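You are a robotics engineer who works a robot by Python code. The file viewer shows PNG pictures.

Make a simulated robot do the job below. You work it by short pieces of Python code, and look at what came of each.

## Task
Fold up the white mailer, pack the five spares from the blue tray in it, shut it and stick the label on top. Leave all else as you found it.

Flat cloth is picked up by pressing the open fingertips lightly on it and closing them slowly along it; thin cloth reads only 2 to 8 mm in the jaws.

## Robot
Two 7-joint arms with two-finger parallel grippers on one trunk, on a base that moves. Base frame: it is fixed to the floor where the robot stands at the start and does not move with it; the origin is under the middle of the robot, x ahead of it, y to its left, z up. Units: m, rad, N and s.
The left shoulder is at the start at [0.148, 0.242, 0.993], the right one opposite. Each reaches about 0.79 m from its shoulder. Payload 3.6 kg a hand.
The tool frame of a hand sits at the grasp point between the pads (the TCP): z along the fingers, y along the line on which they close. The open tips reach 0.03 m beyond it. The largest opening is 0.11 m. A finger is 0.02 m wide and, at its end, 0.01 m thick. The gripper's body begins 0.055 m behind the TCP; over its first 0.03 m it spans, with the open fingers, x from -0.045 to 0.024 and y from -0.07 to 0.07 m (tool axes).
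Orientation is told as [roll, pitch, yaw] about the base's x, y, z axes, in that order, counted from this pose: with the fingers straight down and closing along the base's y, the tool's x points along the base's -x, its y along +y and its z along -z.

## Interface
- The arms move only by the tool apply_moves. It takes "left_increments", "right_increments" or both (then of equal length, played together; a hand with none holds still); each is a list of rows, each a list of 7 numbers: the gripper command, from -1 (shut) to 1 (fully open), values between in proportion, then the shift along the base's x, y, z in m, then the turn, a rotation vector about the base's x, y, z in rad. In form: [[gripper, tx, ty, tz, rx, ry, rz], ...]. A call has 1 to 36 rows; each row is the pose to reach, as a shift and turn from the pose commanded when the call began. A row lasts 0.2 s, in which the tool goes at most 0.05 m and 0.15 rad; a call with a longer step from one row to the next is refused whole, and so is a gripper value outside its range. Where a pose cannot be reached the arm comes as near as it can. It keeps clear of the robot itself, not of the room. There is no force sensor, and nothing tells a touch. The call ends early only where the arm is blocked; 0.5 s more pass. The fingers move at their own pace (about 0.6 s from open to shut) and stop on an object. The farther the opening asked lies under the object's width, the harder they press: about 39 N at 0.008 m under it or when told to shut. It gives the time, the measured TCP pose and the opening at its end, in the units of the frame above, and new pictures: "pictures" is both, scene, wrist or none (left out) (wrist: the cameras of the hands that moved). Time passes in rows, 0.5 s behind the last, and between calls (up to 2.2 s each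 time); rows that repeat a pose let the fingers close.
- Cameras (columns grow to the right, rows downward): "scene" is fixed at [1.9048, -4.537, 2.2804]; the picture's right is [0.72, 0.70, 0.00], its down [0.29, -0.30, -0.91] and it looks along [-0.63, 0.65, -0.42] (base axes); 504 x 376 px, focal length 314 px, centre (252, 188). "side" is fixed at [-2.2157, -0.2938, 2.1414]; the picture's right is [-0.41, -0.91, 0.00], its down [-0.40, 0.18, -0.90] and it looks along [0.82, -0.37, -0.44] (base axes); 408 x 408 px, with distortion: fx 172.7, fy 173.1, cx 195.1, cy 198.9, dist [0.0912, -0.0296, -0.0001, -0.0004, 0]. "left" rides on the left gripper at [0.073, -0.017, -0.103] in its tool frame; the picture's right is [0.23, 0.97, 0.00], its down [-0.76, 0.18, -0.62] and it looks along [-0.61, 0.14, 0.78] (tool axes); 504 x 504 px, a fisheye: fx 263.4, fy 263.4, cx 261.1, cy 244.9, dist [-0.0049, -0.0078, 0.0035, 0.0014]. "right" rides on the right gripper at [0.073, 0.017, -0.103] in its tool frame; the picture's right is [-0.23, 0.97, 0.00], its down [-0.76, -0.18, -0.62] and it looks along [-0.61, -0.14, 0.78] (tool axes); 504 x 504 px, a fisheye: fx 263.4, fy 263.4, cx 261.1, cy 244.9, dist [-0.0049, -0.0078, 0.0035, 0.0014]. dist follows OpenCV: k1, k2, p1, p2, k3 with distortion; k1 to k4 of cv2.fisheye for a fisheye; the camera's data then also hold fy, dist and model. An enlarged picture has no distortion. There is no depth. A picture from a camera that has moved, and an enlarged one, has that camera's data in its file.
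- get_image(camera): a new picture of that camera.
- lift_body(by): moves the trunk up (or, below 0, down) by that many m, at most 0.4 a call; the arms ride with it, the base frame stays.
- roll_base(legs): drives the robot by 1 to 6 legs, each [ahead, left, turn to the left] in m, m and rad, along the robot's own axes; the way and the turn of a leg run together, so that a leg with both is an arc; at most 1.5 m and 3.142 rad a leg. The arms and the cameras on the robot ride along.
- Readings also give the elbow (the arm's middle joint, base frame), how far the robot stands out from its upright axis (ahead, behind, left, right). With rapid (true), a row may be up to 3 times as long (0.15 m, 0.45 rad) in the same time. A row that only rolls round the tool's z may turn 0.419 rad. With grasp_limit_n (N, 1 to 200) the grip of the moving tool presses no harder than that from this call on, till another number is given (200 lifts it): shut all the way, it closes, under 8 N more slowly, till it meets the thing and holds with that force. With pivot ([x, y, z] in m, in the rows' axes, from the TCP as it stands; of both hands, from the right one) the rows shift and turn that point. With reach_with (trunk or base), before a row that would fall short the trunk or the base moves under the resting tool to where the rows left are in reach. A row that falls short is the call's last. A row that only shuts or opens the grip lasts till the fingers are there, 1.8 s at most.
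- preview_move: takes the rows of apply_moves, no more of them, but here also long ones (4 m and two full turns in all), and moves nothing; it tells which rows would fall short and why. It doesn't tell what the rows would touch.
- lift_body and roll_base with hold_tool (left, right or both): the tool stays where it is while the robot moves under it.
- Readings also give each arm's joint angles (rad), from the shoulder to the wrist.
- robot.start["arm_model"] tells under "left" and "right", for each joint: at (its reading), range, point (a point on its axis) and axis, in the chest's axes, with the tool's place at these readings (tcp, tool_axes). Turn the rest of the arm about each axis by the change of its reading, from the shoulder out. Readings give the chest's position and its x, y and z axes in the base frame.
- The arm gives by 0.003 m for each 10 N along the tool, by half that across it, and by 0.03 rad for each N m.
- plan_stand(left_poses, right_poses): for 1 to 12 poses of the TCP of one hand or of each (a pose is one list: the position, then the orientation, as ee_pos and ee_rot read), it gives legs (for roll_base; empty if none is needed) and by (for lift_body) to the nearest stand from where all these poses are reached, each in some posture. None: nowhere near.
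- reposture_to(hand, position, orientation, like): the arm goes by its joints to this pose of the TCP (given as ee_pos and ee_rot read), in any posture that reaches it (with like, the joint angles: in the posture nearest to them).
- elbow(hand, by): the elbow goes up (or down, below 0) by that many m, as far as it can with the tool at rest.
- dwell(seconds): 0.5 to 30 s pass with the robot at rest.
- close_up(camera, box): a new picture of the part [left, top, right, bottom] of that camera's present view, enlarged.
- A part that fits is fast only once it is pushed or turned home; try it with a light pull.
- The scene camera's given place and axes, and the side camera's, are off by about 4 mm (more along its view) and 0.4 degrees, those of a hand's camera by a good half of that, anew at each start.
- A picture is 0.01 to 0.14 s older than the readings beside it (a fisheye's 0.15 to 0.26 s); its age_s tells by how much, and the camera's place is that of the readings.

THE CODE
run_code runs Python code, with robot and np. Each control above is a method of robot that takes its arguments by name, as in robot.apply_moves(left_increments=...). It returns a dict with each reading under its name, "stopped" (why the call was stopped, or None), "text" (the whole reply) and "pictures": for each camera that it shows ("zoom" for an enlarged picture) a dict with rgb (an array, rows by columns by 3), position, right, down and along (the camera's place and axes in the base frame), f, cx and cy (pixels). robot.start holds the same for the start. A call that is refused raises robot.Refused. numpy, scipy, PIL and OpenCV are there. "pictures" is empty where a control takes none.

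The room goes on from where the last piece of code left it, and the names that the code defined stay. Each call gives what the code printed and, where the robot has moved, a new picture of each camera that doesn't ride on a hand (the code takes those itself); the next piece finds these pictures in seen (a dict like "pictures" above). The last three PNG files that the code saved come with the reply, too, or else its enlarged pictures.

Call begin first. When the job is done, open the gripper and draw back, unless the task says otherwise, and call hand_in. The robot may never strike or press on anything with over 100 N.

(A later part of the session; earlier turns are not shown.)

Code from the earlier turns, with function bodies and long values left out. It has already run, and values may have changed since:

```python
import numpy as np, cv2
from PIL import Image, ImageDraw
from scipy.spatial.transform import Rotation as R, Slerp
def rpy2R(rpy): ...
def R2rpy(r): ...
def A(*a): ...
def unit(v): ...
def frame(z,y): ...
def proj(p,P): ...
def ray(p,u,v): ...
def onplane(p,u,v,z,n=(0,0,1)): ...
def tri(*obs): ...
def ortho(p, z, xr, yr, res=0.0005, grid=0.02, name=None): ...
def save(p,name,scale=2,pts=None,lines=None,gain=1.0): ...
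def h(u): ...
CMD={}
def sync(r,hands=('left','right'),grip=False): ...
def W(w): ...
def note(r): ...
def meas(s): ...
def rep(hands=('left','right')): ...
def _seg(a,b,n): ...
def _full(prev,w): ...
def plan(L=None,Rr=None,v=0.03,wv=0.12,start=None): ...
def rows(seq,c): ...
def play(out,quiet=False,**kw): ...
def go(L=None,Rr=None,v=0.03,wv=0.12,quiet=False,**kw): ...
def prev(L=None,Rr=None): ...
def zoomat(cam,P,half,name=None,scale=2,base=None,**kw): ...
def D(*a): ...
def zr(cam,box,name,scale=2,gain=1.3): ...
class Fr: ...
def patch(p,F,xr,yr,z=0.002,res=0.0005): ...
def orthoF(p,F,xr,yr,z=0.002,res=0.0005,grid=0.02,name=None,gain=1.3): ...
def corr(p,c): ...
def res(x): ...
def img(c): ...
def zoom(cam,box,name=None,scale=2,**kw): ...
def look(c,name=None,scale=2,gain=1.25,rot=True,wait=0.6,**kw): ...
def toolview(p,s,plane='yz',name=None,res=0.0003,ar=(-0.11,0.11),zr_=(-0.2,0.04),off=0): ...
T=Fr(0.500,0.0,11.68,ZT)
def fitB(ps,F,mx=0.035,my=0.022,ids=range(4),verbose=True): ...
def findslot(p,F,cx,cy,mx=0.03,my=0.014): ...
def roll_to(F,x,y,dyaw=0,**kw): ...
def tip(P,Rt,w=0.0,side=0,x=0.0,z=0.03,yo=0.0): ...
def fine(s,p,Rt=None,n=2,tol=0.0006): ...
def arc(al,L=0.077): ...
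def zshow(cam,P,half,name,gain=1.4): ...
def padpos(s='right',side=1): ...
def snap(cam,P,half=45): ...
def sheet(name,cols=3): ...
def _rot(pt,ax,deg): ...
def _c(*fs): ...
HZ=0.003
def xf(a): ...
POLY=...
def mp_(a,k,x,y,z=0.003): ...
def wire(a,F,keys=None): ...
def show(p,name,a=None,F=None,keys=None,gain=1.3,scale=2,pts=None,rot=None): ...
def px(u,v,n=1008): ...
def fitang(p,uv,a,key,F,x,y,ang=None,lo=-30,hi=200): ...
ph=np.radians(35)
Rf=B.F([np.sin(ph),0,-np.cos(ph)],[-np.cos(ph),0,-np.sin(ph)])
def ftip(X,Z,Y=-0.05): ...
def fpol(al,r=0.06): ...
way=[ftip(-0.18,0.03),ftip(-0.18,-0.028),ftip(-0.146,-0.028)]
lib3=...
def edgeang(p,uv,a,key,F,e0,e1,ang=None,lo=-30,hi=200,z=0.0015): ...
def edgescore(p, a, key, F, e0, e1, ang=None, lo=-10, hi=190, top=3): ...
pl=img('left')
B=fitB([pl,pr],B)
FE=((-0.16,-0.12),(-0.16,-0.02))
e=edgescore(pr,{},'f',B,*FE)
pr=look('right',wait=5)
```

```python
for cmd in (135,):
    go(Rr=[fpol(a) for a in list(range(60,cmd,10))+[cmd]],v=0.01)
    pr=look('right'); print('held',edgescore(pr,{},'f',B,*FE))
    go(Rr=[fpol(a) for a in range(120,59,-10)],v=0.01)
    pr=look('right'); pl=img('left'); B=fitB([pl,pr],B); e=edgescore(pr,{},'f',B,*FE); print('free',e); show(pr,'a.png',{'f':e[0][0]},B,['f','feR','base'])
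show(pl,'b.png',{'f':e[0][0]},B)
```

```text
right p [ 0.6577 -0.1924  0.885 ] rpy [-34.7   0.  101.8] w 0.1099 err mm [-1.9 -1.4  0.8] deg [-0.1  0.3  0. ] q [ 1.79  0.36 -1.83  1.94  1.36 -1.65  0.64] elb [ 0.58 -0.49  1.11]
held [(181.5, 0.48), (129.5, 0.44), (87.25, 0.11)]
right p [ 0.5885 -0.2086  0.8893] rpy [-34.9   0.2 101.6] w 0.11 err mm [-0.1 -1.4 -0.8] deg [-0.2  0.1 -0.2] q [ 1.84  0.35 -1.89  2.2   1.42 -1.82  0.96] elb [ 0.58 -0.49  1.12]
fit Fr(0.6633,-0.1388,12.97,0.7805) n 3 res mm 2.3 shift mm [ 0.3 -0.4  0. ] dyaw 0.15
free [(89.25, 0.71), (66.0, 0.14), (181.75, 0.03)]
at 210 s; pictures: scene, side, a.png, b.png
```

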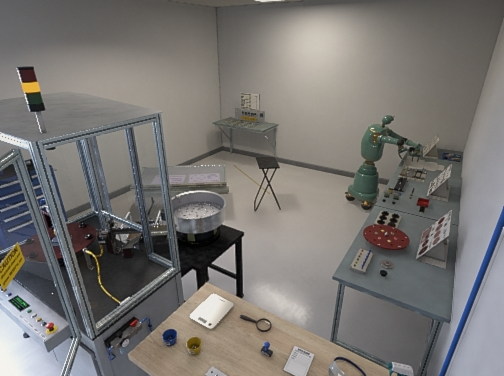

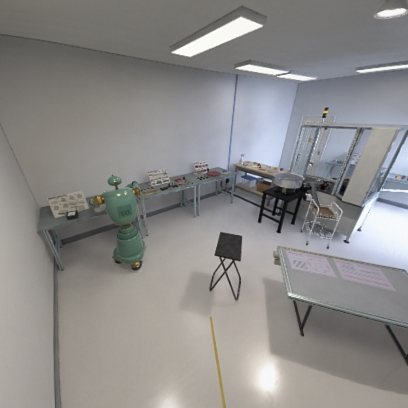

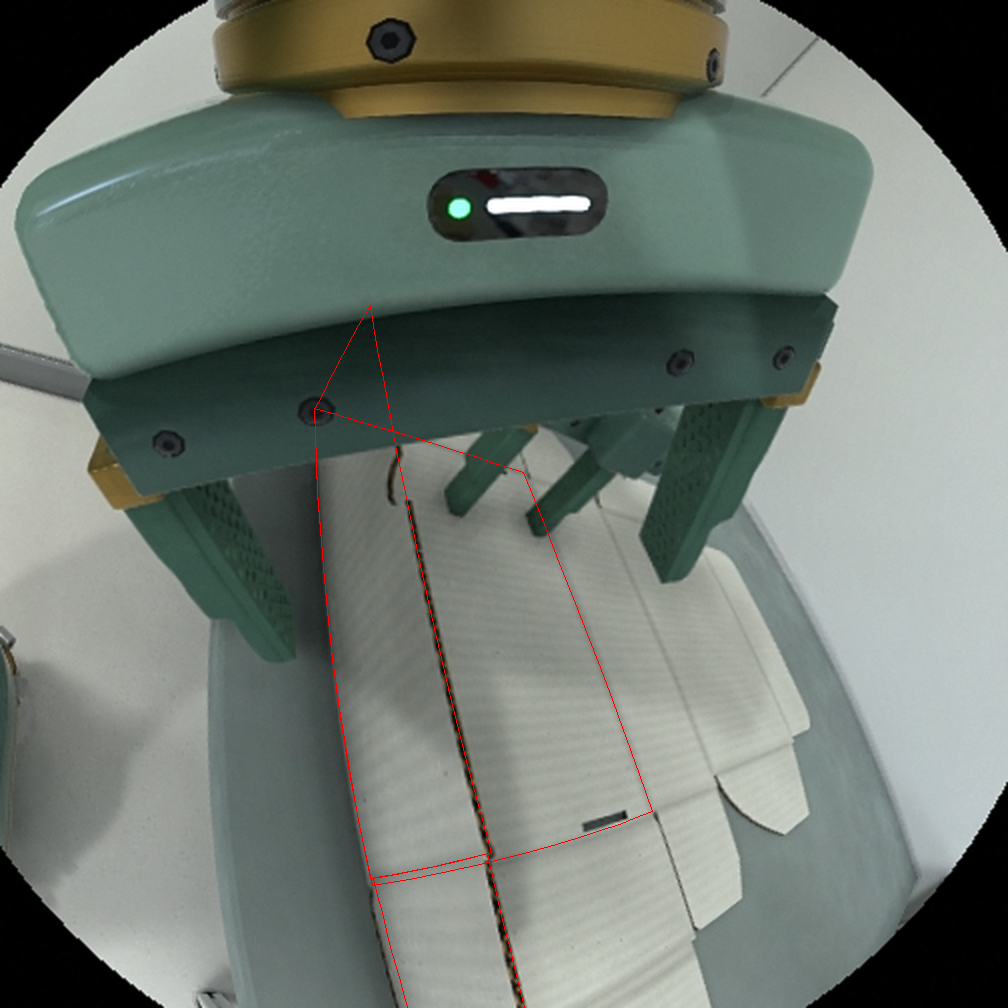

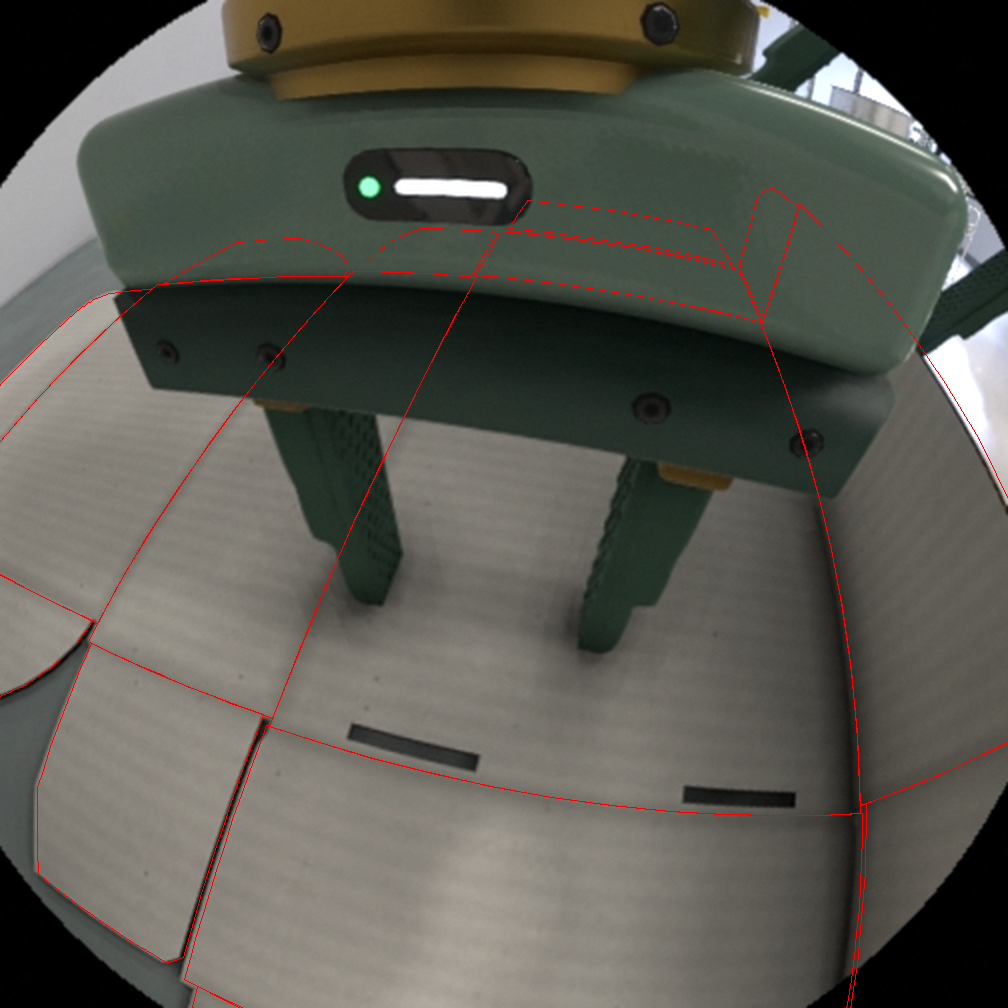

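```python
lib4=r'''
def _box(x,y,z,s=0.005):
    g=[np.linspace(a,b,max(2,int(np.ceil((b-a)/s))+1)) for a,b in(x,y,z)]
    P=np.array(np.meshgrid(*g,indexing='ij')).reshape(3,-1).T
    m=np.zeros(len(P),bool)
    for i,(a,b) in enumerate((x,y,z)): m|=np.isclose(P[:,i],a)|np.isclose(P[:,i],b)
    return P[m]
def _cyl(r,z,s=0.008):
    t=np.linspace(0,2*np.pi,28,endpoint=False)
    return np.array([(r*np.cos(a),r*np.sin(a),q) for a in t for q in np.arange(z[0],z[1]+1e-6,s)])
_BODY=np.vstack([_box((-.024,.024),(-.056,.056),(-.10,-.052),.006),_box((-.046,-.024),(-.017,.017),(-.092,-.053),.006)])
_WR=np.vstack([_cyl(.034,(-.135,-.10)),_cyl(.042,(-.225,-.14))])
def hand_pts(s,w):
    sy=-1 if s=='left' else 1
    cam=R.from_euler('y',-38,degrees=True).apply(_box((-.013,.013),(-.015,.015),(-.013,.013),.005))+A(0.082,sy*0.019,-0.114)
    cam=np.vstack([cam,np.linspace(A(.03,0,-.125),A(.07,sy*.017,-.117),8)])
    o={'body':_BODY,'wrist':_WR,'cam':cam}
    for k,sg in(('f+',1),('f-',-1)):
        P=np.vstack([_box((-.01,.01),(w/2,w/2+.0105),(0.001,.03),.002),_box((-.01,.01),(w/2,w/2+.015),(-.052,.001),.003)]); P[:,1]*=sg; o[k]=P
    return o
def _pd(Q,poly):
    V=np.array(poly,float)/1000; E=np.roll(V,-1,0)-V
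    d=Q[:,None,:2]-V[None]; t=np.clip((d*E).sum(2)/(E*E).sum(1),0,1)
    dist=np.linalg.norm(d-t[...,None]*E,axis=2).min(1)
    cr=E[None,:,0]*d[...,1]-E[None,:,1]*d[...,0]; ins=(cr>=0).all(1)|(cr<=0).all(1)
    dist[ins]=0; return np.hypot(dist,np.clip(np.abs(Q[:,2]-0.0015)-0.0015,0,None))
BOARD=[A(0.6993,0.2213,0.781),A(0.572,0.6305,0.781),A(0.7133,0.668,1.055),A(0.8385,0.262,1.055)]
def clear(s,p,Rt,w,a,F,thr=0.012,skip=(),other=None):
    Tf=xf(a); out=[]; H={k:np.array(p)+Rt.apply(P) for k,P in hand_pts(s,w).items()}
    for k,Pw in H.items():
        Pb=F.inv(Pw)
        for n,poly in POLY.items():
            if (k,n) in skip or (k[0],n) in skip: continue
            o=Tf[n](np.zeros(3)); M=Tf[n](np.eye(3))-o; Q=(Pb-o)@M.T
            d=_pd(Q,poly).min()
            if d<thr: out.append('%s-%s %.0f'%(k,n,d*1000))
        Pt=T.inv(Pw); m=(Pt[:,0]>-0.003)&(Pt[:,1]>-0.51)
        if m.any() and Pt[m,2].min()<thr and (k[0],'table') not in skip: out.append('%s-table %.0f'%(k,Pt[m,2].min()*1000))
        m=(Pt[:,0]>-0.05)&(Pt[:,1]<-0.54)
        if m.any() and Pt[m,2].min()-0.05<0.03: out.append('%s-bench2 %.0f'%(k,(Pt[m,2].min()-0.05)*1000))
        ex=unit(BOARD[1]-BOARD[0]); ey=BOARD[3]-BOARD[0]; ey=unit(ey-ex*(ey@ex)); Q=(Pw-BOARD[0])@np.c_[ex,ey,np.cross(ex,ey)]
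        d=_pd(Q,[(0,0),(430,0),(430,312),(0,312)]).min()
        if d<0.03: out.append('%s-board %.0f'%(k,d*1000))
    if other is not None:
        from scipy.spatial import cKDTree
        s2='left' if s=='right' else 'right'
        O=np.vstack([np.array(other[0])+other[1].apply(P) for P in hand_pts(s2,other[2]).values()])
        d=cKDTree(O).query(np.vstack(list(H.values())))[0].min()
        if d<0.03: out.append('hands %.0f'%(d*1000))
    return out
def onpanel(a,k,F,P,z,y):
    # tool pose with the mid-point of the tips at flat point P of panel k; z,y: tool axes in flat coordinates
    f=xf(a)[k]; o=f(np.array(P,float)); Rt=F.F(f(np.array(P)+np.array(z,float))-o,f(np.array(P)+np.array(y,float))-o)
    return {'p':F.p(o)-Rt.apply([0,0,0.03]),'R':Rt}
'''
open('lib4.py','w').write(lib4); exec(lib4)
ST={'f':89}
def bpose(th,gam,psi=45,P=(0.120,-0.165,0.0015),flip=1):
    ps=np.radians(psi); return onpanel(dict(ST,b=th,beR=gam),'beR',B,P,(-np.sin(ps),np.cos(ps),0),(0,0,flip))
def gamf(th): return float(np.interp(th,[0,70,140],[55,0,0]))
for psi,flip in((45,1),(30,-1)):
  print(psi,flip)
  for th in (0,20,40,60,80,100,120,135):
    q=bpose(th,gamf(th),psi,flip=flip); print(th,B.inv(q['p']),'wrist',B.inv(q['p']-q['R'].apply([0,0,0.19])),clear('right',q['p'],q['R'],0.003,dict(ST,b=th,beR=gamf(th)),B,thr=0.02,skip=[('f','beR')]))
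print(clear('left',B.p(0,0.255,0.033),B.D(0,0,-90),0.1,dict(ST,b=132),B,thr=0.03))
```

```text
45 1
0 [ 0.1412 -0.1601  0.0516] wrist [ 0.2756 -0.2372  0.1617] []
20 [ 0.1244 -0.1724  0.0578] wrist [ 0.2216 -0.2764  0.1837] []
40 [ 0.1119 -0.1811  0.0577] wrist [ 0.1802 -0.3042  0.1852] ['body-wR 19']
60 [ 0.1049 -0.1856  0.0561] wrist [ 0.1561 -0.3187  0.1816] ['body-wR 16']
80 [ 0.0931 -0.1862  0.0588] wrist [ 0.1164 -0.3206  0.1911] ['body-wR 15']
100 [ 0.0729 -0.1862  0.0588] wrist [ 0.0496 -0.3206  0.1911] ['body-wR 15']
120 [ 0.0539 -0.1862  0.0519] wrist [-0.0133 -0.3206  0.1683] ['body-wR 15', 'f+-sR 18']
135 [ 0.0418 -0.1862  0.0427] wrist [-0.0532 -0.3206  0.1377] ['body-wR 15', 'body-iR 14', 'body-table 17', 'f+-sR 11', 'f+-table 14']
30 -1
0 [ 0.135  -0.1628  0.0555] wrist [ 0.23   -0.2572  0.1903] []
20 [ 0.1176 -0.1761  0.0585] wrist [ 0.1712 -0.3034  0.1889] []
40 [ 0.1059 -0.1855  0.0551] wrist [ 0.1364 -0.3363  0.1666] []
60 [ 0.1012 -0.1904  0.051 ] wrist [ 0.1292 -0.3534  0.1446] []
80 [ 0.092  -0.191   0.0527] wrist [ 0.1085 -0.3555  0.1463] []
100 [ 0.074  -0.191   0.0527] wrist [ 0.0575 -0.3555  0.1463] []
120 [ 0.057  -0.191   0.0465] wrist [ 0.0095 -0.3555  0.1288] ['f--sR 17']
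135 [ 0.0462 -0.191   0.0383] wrist [-0.0209 -0.3555  0.1054] ['body-iR 0', 'body-table 2', 'wrist-bench2 17', 'f+-sR 20', 'f--sR 10', 'f--mR 20', 'f--table 13']
['body-wL 24', 'f+-iL 0', 'f+-table 3', 'f--iL 0', 'f--table 3']
at 210 s; pictures: none, as the robot has not moved
```

```python
go(L={'d':[0,0,0.11]},Rr={'d':B.v(-0.01,-0.03,0.09)})
go(L={'p':B.p(-0.08,0.12,0.17),'R':B.D(0,0,0)},Rr={'p':B.p(-0.10,-0.20,0.19),'R':B.D(0,0,0)})
roll_to(B,-0.375,0.0)
go(L={'p':B.p(0.09,0.06,0.16),'R':B.D(0,0,0),'w':0.10},Rr={'p':B.p(0.09,-0.16,0.16),'R':B.D(0,0,0),'w':0.11})
pl=look('left'); pr=look('right',wait=0); B=fitB([pl,pr],B); show(pl,'a.png',ST,B)
zoom('scene',[355,110,455,185],'b.png');
```

```text
left p [ 0.6788 -0.0568  0.9179] rpy [  0.    0.1 -78.1] w 0.0551 err mm [0.3 1.5 0.4] deg [0.1 0.  0.1] q [ 1.55  0.28 -1.22  1.34  2.08 -2.24  0.22] elb [0.46 0.13 1.06]
right p [ 0.5831 -0.2401  0.9797] rpy [-34.9   0.  101.8] w 0.11 err mm [-2.4 -1.4 -0.4] deg [-0.   0.1 -0.1] q [ 2.08  0.48 -1.77  2.33  1.7  -1.84  0.89] elb [ 0.57 -0.53  1.2 ]
left p [ 0.557  -0.0375  0.9509] rpy [-0.1 -0.3 12.9] w 0.0551 err mm [-1.4  2.4  0.4] deg [-0.  -0.3 -0.1] q [ 1.85  0.61 -1.58  1.96  2.25 -1.92  1.99] elb [0.41 0.21 1.14]
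right p [ 0.6104 -0.3567  0.9697] rpy [ 0.2 -0.2 12.9] w 0.11 err mm [-0.4 -0.5 -0.8] deg [ 0.3 -0.2 -0.1] q [ 2.22  0.82 -1.95  2.07  2.3  -1.66  1.65] elb [ 0.53 -0.63  1.21]
robot [-0.3774  0.0031] 0.1 T [-0.2455 -0.1744] None chest [0.3705, -0.2039, 1.122]
left p [ 0.7376 -0.0613  0.9417] rpy [-0.1 -0.2 13.2] w 0.1001 err mm [ 0.  -1.1  1.2] deg [-0.  -0.2  0.3] q [ 1.85  0.41 -1.6   1.83  2.23 -1.89  2.02] elb [0.61 0.2  1.14]
right p [ 0.7871 -0.2755  0.9408] rpy [ 0.1 -0.2 13.1] w 0.11 err mm [ 0.1 -0.9  0.3] deg [ 0.1 -0.2  0.1] q [ 2.13  0.68 -1.95  1.98  2.22 -1.58  1.69] elb [ 0.72 -0.55  1.19]
fit Fr(0.6606,-0.1398,12.56,0.7805) n 5 res mm 1.2 shift mm [-2.9 -0.3  0. ] dyaw -0.41
at 220 s; pictures: scene, side, a.png, b.png
```

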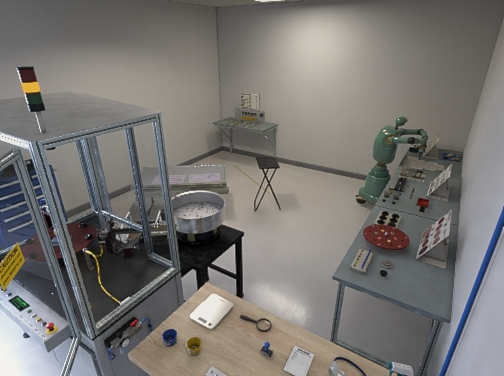

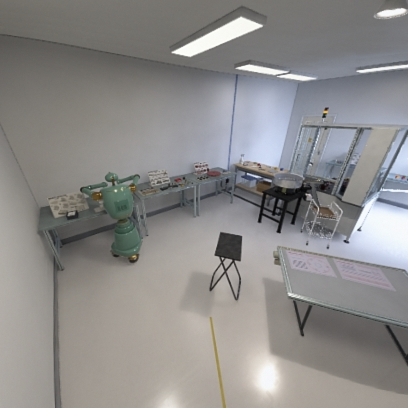

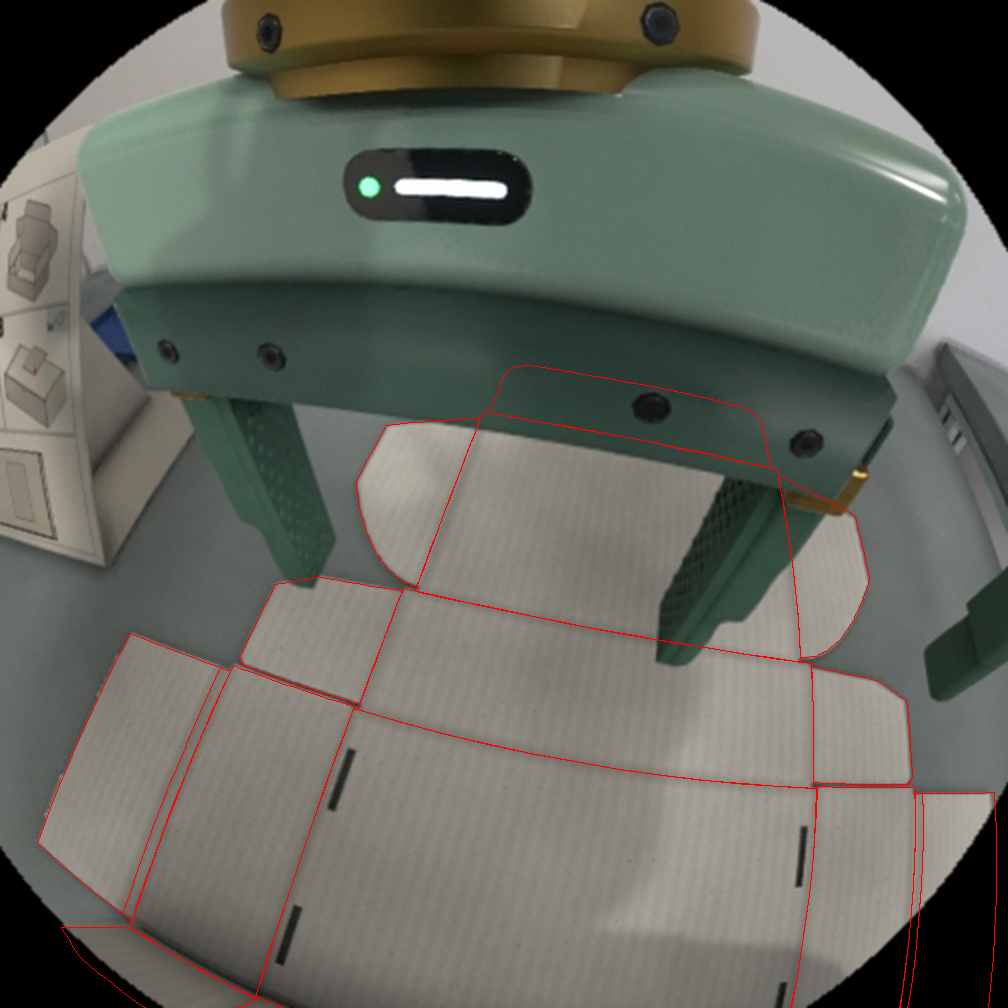

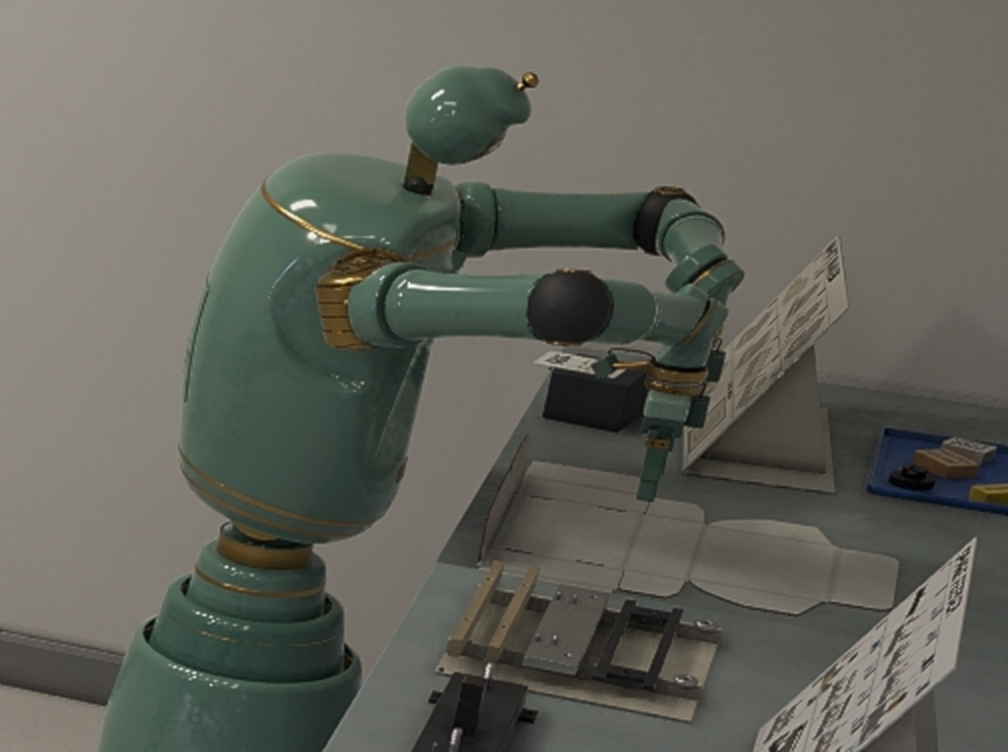

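```python
def G(s,w,**kw): return go(**{'L' if s=='left' else 'Rr':w},**kw)
ph=np.radians(2.5); Rf=B.F([0,np.sin(ph),-np.cos(ph)],[0,np.cos(ph),np.sin(ph)])
def etip(Y,Z,X=0.118): return tip(B.p(X,Y,Z),Rf,0.11,-1)
go(L=[{'p':B.p(0.118,0.06,0.045),'R':B.D(0,0,0)},{'p':B.p(0.118,0.06,0.027),'v':0.005}],Rr=[{'p':etip(-0.208,0.015),'R':Rf},{'p':etip(-0.208,0.004),'v':0.005}])
off=fine('right',etip(-0.208,0.003))
go(Rr={'p':etip(-0.208,-0.0007)+off},quiet=True)
go(Rr={'p':etip(-0.2005,-0.0005)+off},v=0.002,quiet=True)
for al in (0,5,10,20):
    a=np.radians(al)
    go(Rr={'p':etip(-0.125-0.078*np.cos(a)+0.0025,0.078*np.sin(a)*0.92-0.0005)+off},v=0.003,quiet=True); snap('right',B.p(0.09,-0.175,0.02),110); print(al,B.inv(padpos('right',-1)),B.Rz.inv().apply(meas('right')[0]-CMD['right']['p']+off)*1000)
sheet('a.png',2)
```

```text
left p [ 0.7638 -0.0569  0.8135] rpy [ 0.  -0.2 12.7] w 0.0998 err mm [ 1.1 -1.3  6. ] deg [ 0.1 -0.2  0.2] q [ 1.54  0.36 -1.62  1.64  1.87 -1.74  1.83] elb [0.6  0.18 1.04]
right p [ 0.8084 -0.2643  0.8186] rpy [ 2.3 -0.1 12.6] w 0.11 err mm [-1.   0.5  1.7] deg [-0.2 -0.2  0. ] q [ 1.81  0.62 -1.97  1.81  1.9  -1.36  1.58] elb [ 0.74 -0.53  1.12]
right fine err mm [-1.6  1.2 -1.5] offset [-1.   0.8 -1.5]
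0 [ 0.1168 -0.2023  0.0007] [-1.2997 -1.5724  0.8295]
5 [ 0.1177 -0.2018  0.0038] [-0.3124 -1.577  -2.0248]
10 [ 0.1168 -0.201   0.0119] [-1.1362 -1.5644 -0.3315]
20 [ 0.1169 -0.1982  0.0236] [-0.9933 -2.1441 -0.8139]
at 231 s; pictures: scene, side, a.png
```

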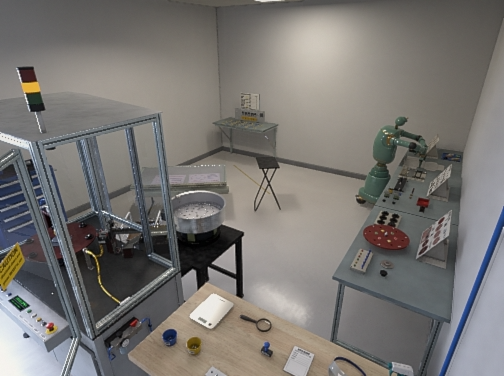

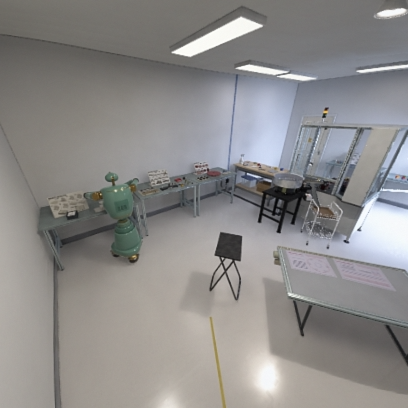

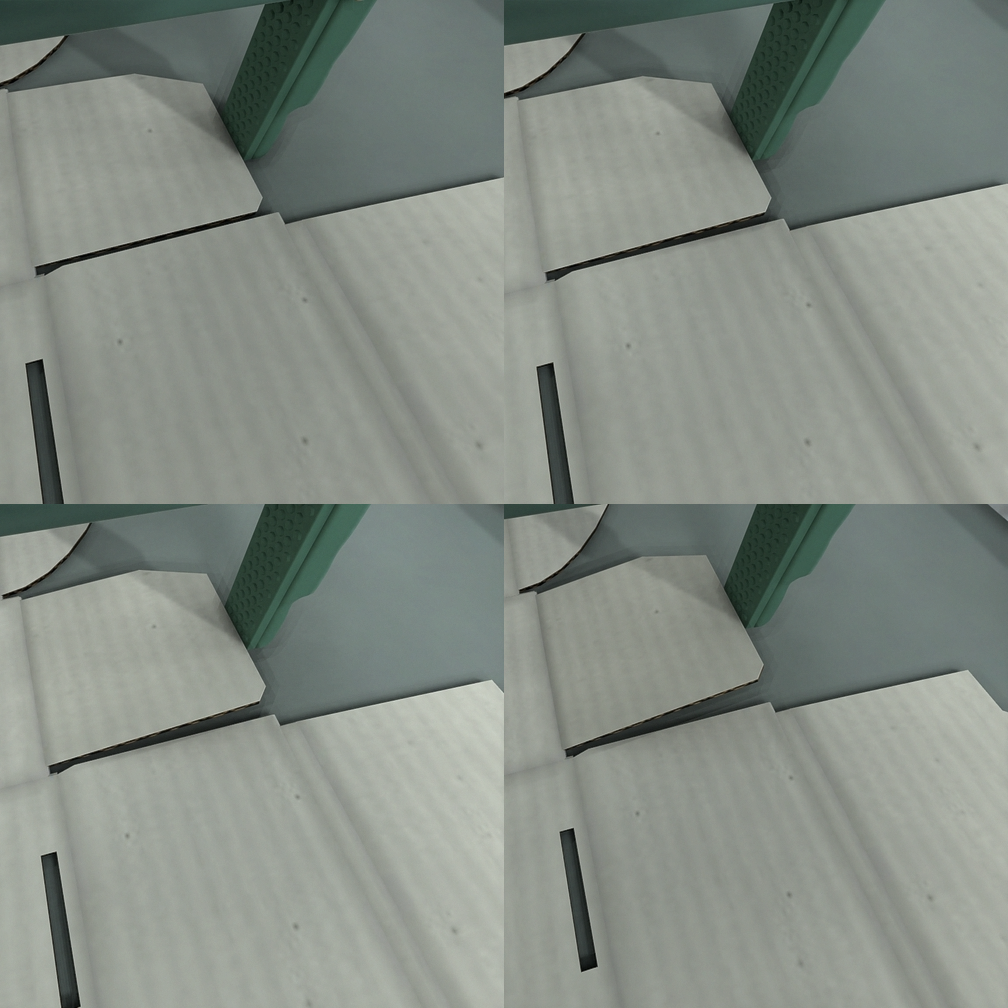

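```python
def earway(al):
    a=np.radians(al); z=min(0.078*np.sin(a)*np.interp(al,[20,45],[0.92,0.85]),0.056)
    return {'p':etip(-0.125-0.078*np.cos(a)+np.interp(al,[20,50],[0.0025,0.001]),z-0.0005)+off}
go(Rr=[earway(a) for a in range(23,51,3)],v=0.004); snap('right',B.p(0.09,-0.16,0.04),130)
go(Rr=[earway(a) for a in range(55,91,5)],v=0.008); snap('right',B.p(0.09,-0.15,0.04),130)
go(Rr=[{'p':etip(-0.20,0.056)+off}],v=0.012); snap('right',B.p(0.09,-0.15,0.04),130)
sheet('a.png',3)
pr=look('right'); pl=img('left'); B=fitB([pl,pr],B)
e=edgescore(pr,ST,'beR',B,(0.086,-0.13),(0.086,-0.195)); print(e); show(pr,'b.png',dict(ST,beR=e[0][0]),B)
```

```text
right p [ 0.8032 -0.2356  0.866 ] rpy [ 0.9 -0.3 12.5] w 0.11 err mm [ 2.2 -4.6  4.3] deg [-1.5 -0.6 -0.1] q [ 1.92  0.54 -1.95  1.82  2.04 -1.46  1.68] elb [ 0.75 -0.51  1.15]
right p [ 0.7904 -0.1835  0.8873] rpy [-1.6 -0.6 12.4] w 0.11 err mm [ 0.3 -1.5 20.4] deg [-3.9 -1.4 -0.2] q [ 1.97  0.36 -1.94  1.73  2.13 -1.52  1.77] elb [ 0.75 -0.45  1.16]
right p [ 0.8068 -0.2574  0.8673] rpy [ 2.8 -0.1 12.4] w 0.11 err mm [ 0.2 -1.2 -0.1] deg [ 0.3 -0.1 -0.2] q [ 1.92  0.63 -1.94  1.86  2.02 -1.44  1.62] elb [ 0.74 -0.54  1.14]
fit Fr(0.6622,-0.1382,12.72,0.7805) n 2 res mm 0.8 shift mm [1.9 1.3 0. ] dyaw 0.16
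[(48.0, 0.31), (48.5, 0.31), (0.75, 0.25)]
at 240 s; pictures: scene, side, a.png, b.png
```

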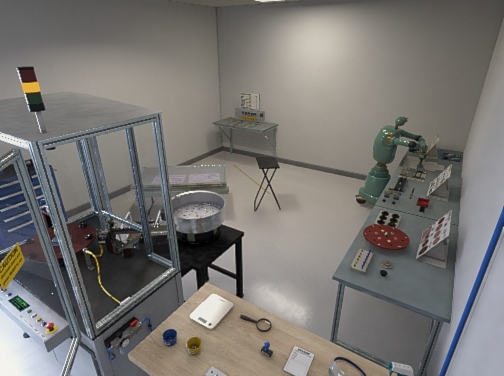

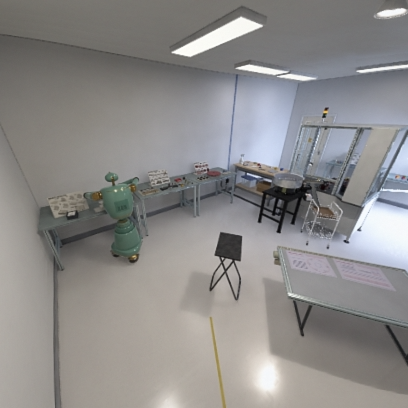

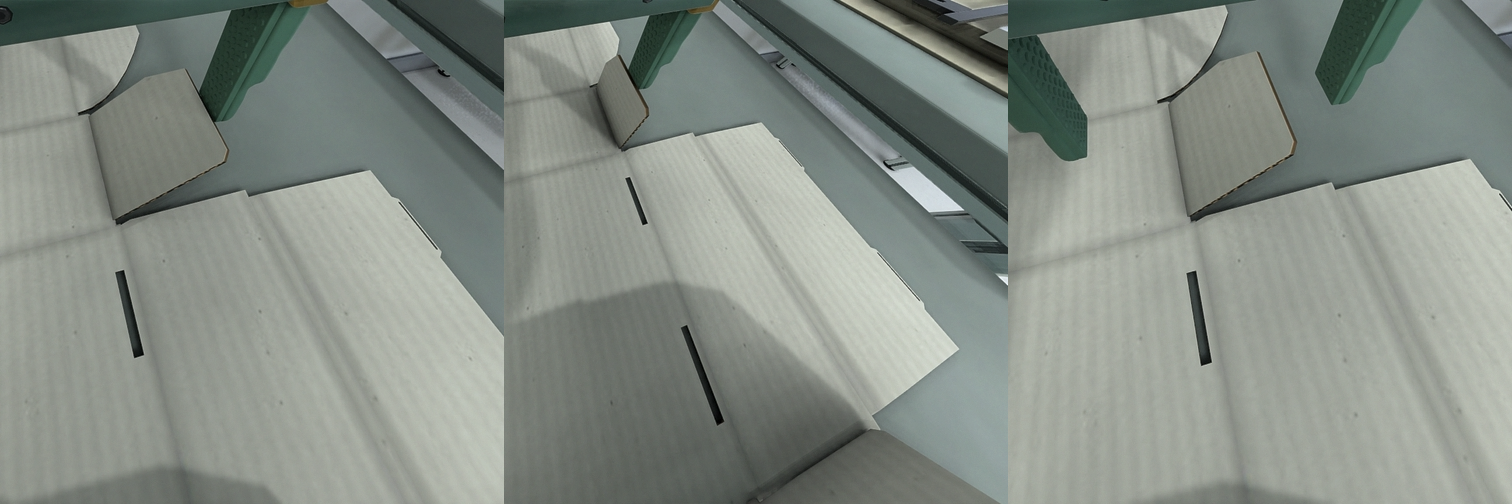

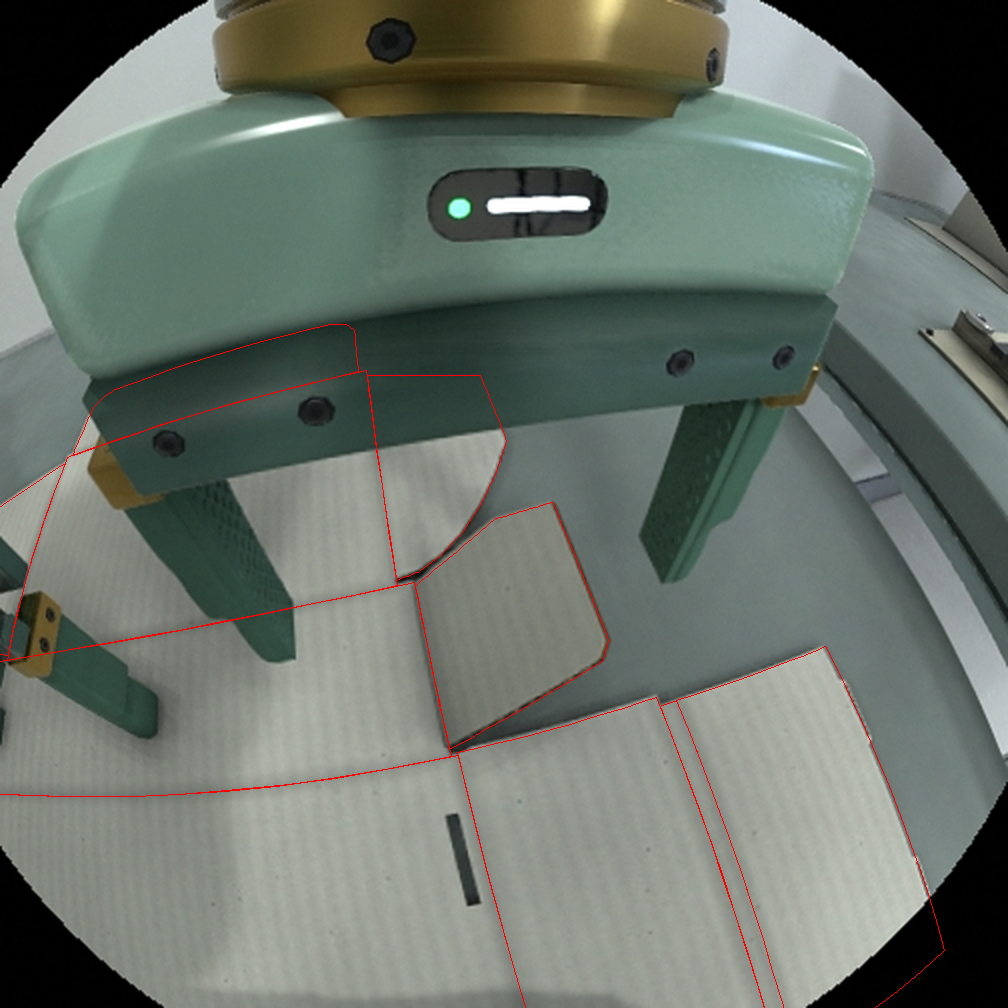

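```python
ST['beR']=48
def gamf(th): return float(np.interp(th,[0,70,140],[48,0,0]))
PS=42
def back(q,d): return dict(q,p=q['p']-q['R'].apply([0,0,d]))
q0=bpose(0,48,PS)
for d in (0.06,0.03,0): print(clear('right',back(q0,d)['p'],q0['R'],0.026,ST,B,thr=0.015))
prev(Rr=[{'d':[0,0,0.05]},back(q0,0.06),q0]+[bpose(t,gamf(t),PS) for t in range(15,136,15)])
```

```text
[]
['f+-beR 11', 'f--beR 11']
['f+-beR 11', 'f--beR 11', 'f--table 11']
right hand would fall short: row 2, 3 (row 2: joint 5 at its end (1 is at the shoulder); short by 0.015 m and 0.175 rad; another posture of the arm reaches the last pose; with reach_with the robot looks for a place from which the rows are in reach)
at 240 s; pictures: scene, side
```

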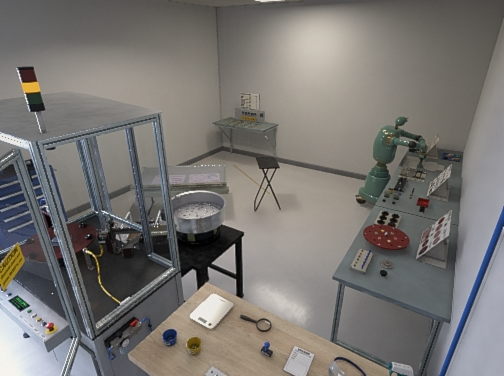

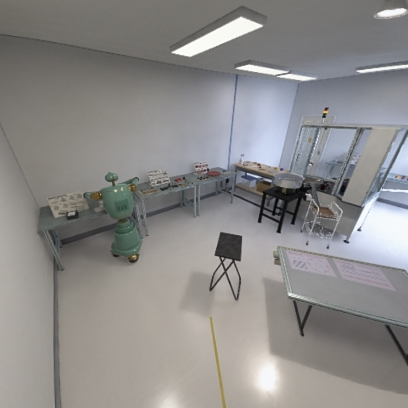

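```python
def gamf(th): return float(np.interp(th,[0,70,135],[48,5,-30]))
for PS in (22,28):
  print(PS)
  for th in (0,20,40,60,80,100,120,135):
    q=bpose(th,gamf(th),PS); print(th,B.inv(q['p']),'wrist',B.inv(q['p']-q['R'].apply([0,0,0.19])),clear('right',q['p'],q['R'],0.003,dict(ST,b=th,beR=gamf(th)),B,thr=0.02,skip=[('f','beR')]))
  q0=bpose(0,48,PS)
  prev(Rr=[{'d':[0,0,0.05]},back(q0,0.06),q0]+[bpose(t,gamf(t),PS) for t in range(15,136,15)])
```

```text
22
0 [ 0.1312 -0.1704  0.0519] wrist [ 0.2024 -0.2883  0.1828] []
20 [ 0.1148 -0.1801  0.0552] wrist [ 0.1465 -0.3231  0.1762] []
40 [ 0.1026 -0.1872  0.0532] wrist [ 0.1121 -0.3489  0.1526] []
60 [ 0.0958 -0.1915  0.0498] wrist [ 0.1019 -0.3644  0.1285] []
80 [ 0.0918 -0.1928  0.0489] wrist [ 0.1053 -0.369   0.1188] ['wrist-bench2 28', 'cam-table 1']
100 [ 0.0875 -0.1915  0.0513] wrist [ 0.1087 -0.3644  0.1273] ['cam-table 2']
120 [ 0.0808 -0.1879  0.0559] wrist [ 0.1022 -0.3513  0.1505] []
135 [ 0.0729 -0.1837  0.0596] wrist [ 0.0848 -0.3363  0.1722] []
every row is in reach
28
0 [ 0.1341 -0.1695  0.0509] wrist [ 0.2233 -0.2817  0.1756] ['f--table 20']
20 [ 0.1177 -0.179   0.0554] wrist [ 0.1681 -0.3152  0.178 ] []
40 [ 0.1051 -0.186   0.0546] wrist [ 0.1306 -0.3399  0.163 ] []
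60 [ 0.0974 -0.1902  0.0522] wrist [ 0.1139 -0.3548  0.1456] []
80 [ 0.0923 -0.1915  0.0517] wrist [ 0.1089 -0.3592  0.1394] ['cam-table 19']
100 [ 0.0868 -0.1902  0.054 ] wrist [ 0.1033 -0.3548  0.1475] []
120 [ 0.079  -0.1867  0.0582] wrist [ 0.0886 -0.3423  0.1667] []
135 [ 0.0704 -0.1826  0.0611] wrist [ 0.0666 -0.3279  0.1835] []
every row is in reach
at 240 s; pictures: scene, side
```

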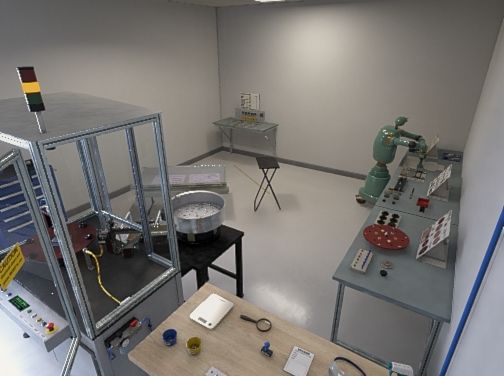

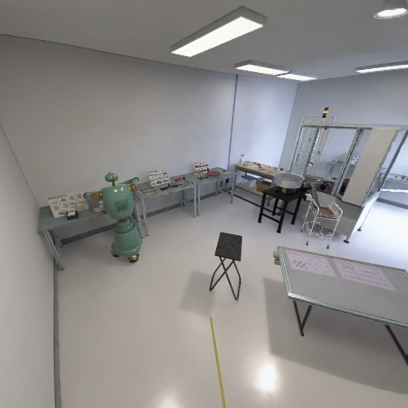

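```python
PS=30; PP=(0.123,-0.163,0.0015)
def bp(th,gam=None): return bpose(th,gamf(th) if gam is None else gam,PS,PP)
q0=bp(0)
print([clear('right',bp(t)['p'],bp(t)['R'],0.003,dict(ST,b=t,beR=gamf(t)),B,thr=0.03,skip=[('f','beR')]) for t in (70,80,90,100,135)])
go(L=[{'d':[0,0,0.03]},{'p':B.p(0.04,0.15,0.12),'R':B.D(0,0,-45)},{'p':B.p(0.0,0.255,0.12),'R':B.D(0,0,-90),'w':0.1}],Rr=[{'d':[0,0,0.05]},dict(back(q0,0.07),w=0.026),{}])
go(L=[{'p':B.p(0.0,0.255,0.04)},{'p':B.p(0,0.255,0.028),'v':0.005}],Rr=[back(q0,0.03),q0],v=0.015)
fine('right',q0['p'])
pr=look('right'); show(pr,'a.png',ST,B,['beR','b']); pl=img('left'); show(pl,'b.png',ST,B)
```

```text
[['f--sR 30', 'f--table 28'], ['cam-table 28', 'f+-sR 30', 'f--sR 30'], ['cam-table 28', 'f+-sR 30'], ['cam-table 29', 'f+-sR 29'], ['f+-sR 29']]
left p [0.6062 0.1101 0.9017] rpy [  0.1   0.1 -77.2] w 0.1001 err mm [ 0.2 -0.5  1.2] deg [ 0.1 -0.1  0.1] q [ 1.49  1.14 -1.34  2.37  2.11 -1.99  0.3 ] elb [0.42 0.34 1.08]
right p [ 0.8769 -0.3026  0.8745] rpy [46.2 21.8 33.6] w 0.026 err mm [ 0.1  0.7 -0.1] deg [ 0.1  0.1 -0.3] q [ 1.39  0.55 -1.14  0.92  2.86 -2.33  1.08] elb [ 0.73 -0.52  1.02]
left p [0.6064 0.1086 0.8129] rpy [  0.1  -0.1 -77.2] w 0.0999 err mm [ 0.4 -2.   4.4] deg [-0.  -0.1  0.1] q [ 1.23  1.1  -1.39  2.28  1.75 -1.8   0.16] elb [0.42 0.33 1.04]
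right p [ 0.8329 -0.272   0.8305] rpy [46.2 21.8 33.6] w 0.026 err mm [-0.8 -0.5  1. ] deg [ 0.1  0.1 -0.3] q [ 1.23  0.57 -1.09  1.14  2.67 -2.11  1.04] elb [ 0.71 -0.52  0.98]
right fine err mm [-0.3 -0.7 -0.5] offset [ 0.9  0.2 -1.5]
at 250 s; pictures: scene, side, a.png, b.png
```

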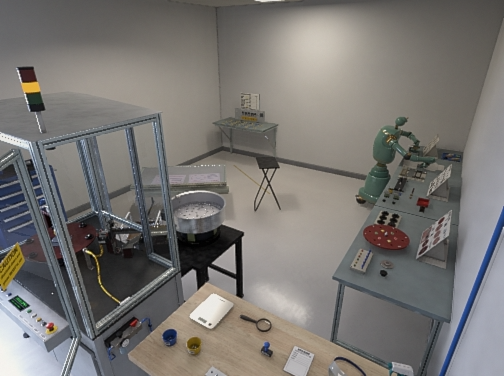

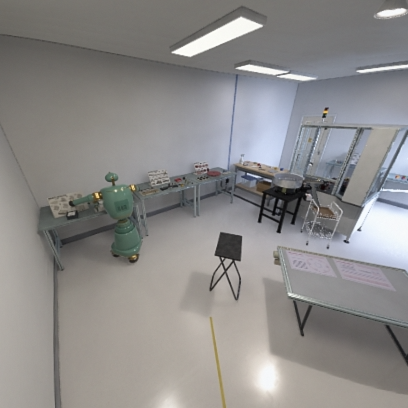

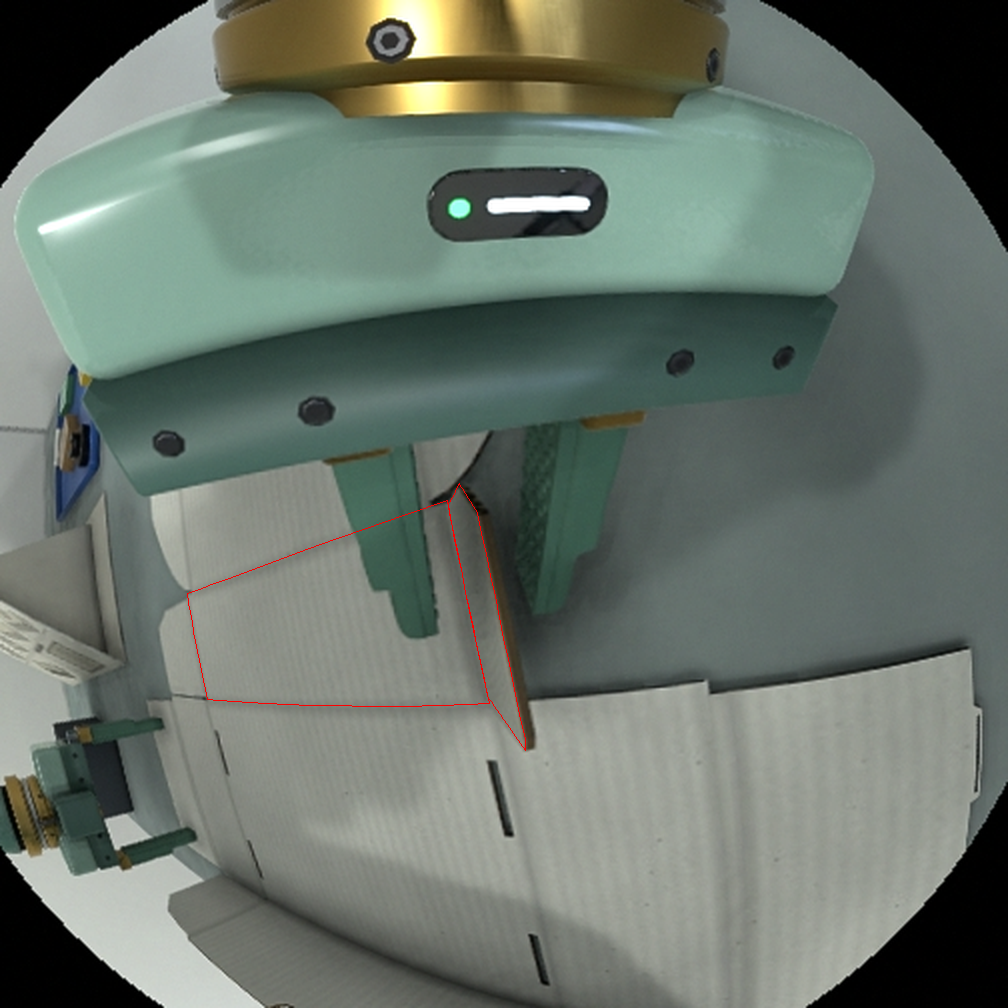

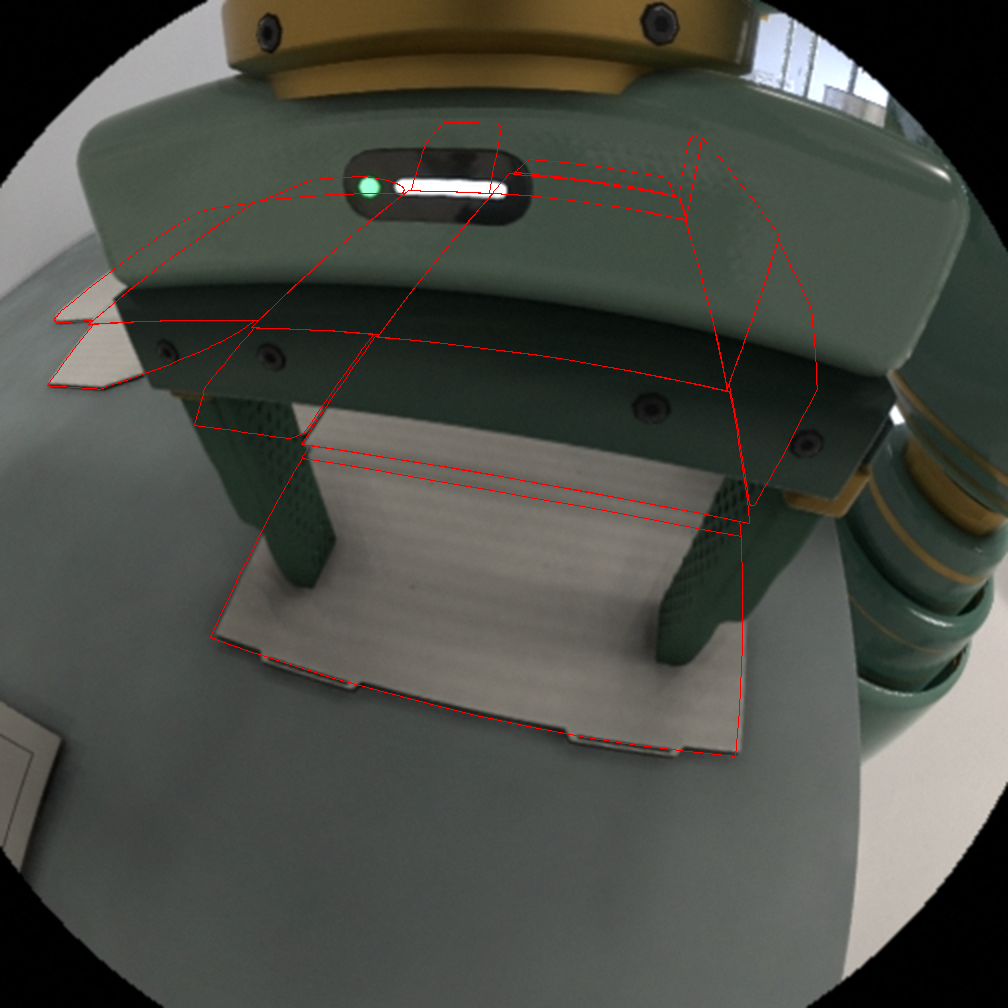

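```python
go(Rr=[{'g':-1,'n':4},{'n':2}])
def bq(th,dz=0.0012):
    q=bp(th); q['p']=q['p']+A(0,0,dz*min(1,th/10)); return q
go(Rr=[bq(t) for t in range(3,31,3)])
go(Rr=[bq(t) for t in range(34,71,4)])
pr=look('right'); show(pr,'a.png',dict(ST,b=70,beR=gamf(70)),B); zoom('scene',[375,115,455,175],'b.png');
```

```text
right p [ 0.8331 -0.2708  0.8288] rpy [46.5 21.7 33.6] w 0.0021 err mm [-1.5  0.4  0.8] deg [ 0.4  0.1 -0.4] q [ 1.23  0.56 -1.09  1.12  2.66 -2.11  1.02] elb [ 0.71 -0.52  0.98]
right p [ 0.8124 -0.2894  0.8383] rpy [ 50.9 -12.2  39.2] w 0.0021 err mm [-1.6 -0.3  0.3] deg [-0.   0.6  0.1] q [ 0.88  0.74 -0.71  1.54  2.39 -1.79  0.5 ] elb [ 0.65 -0.59  0.94]
right p [ 0.7965 -0.3017  0.8365] rpy [ 35.3 -52.9  68. ] w 0.0021 err mm [-1.4 -0.7 -0.3] deg [0.  0.5 0. ] q [ 0.59  0.69 -0.38  1.66  2.34 -1.76 -0.34] elb [ 0.6 -0.6  0.9]
at 257 s; pictures: scene, side, a.png, b.png
```

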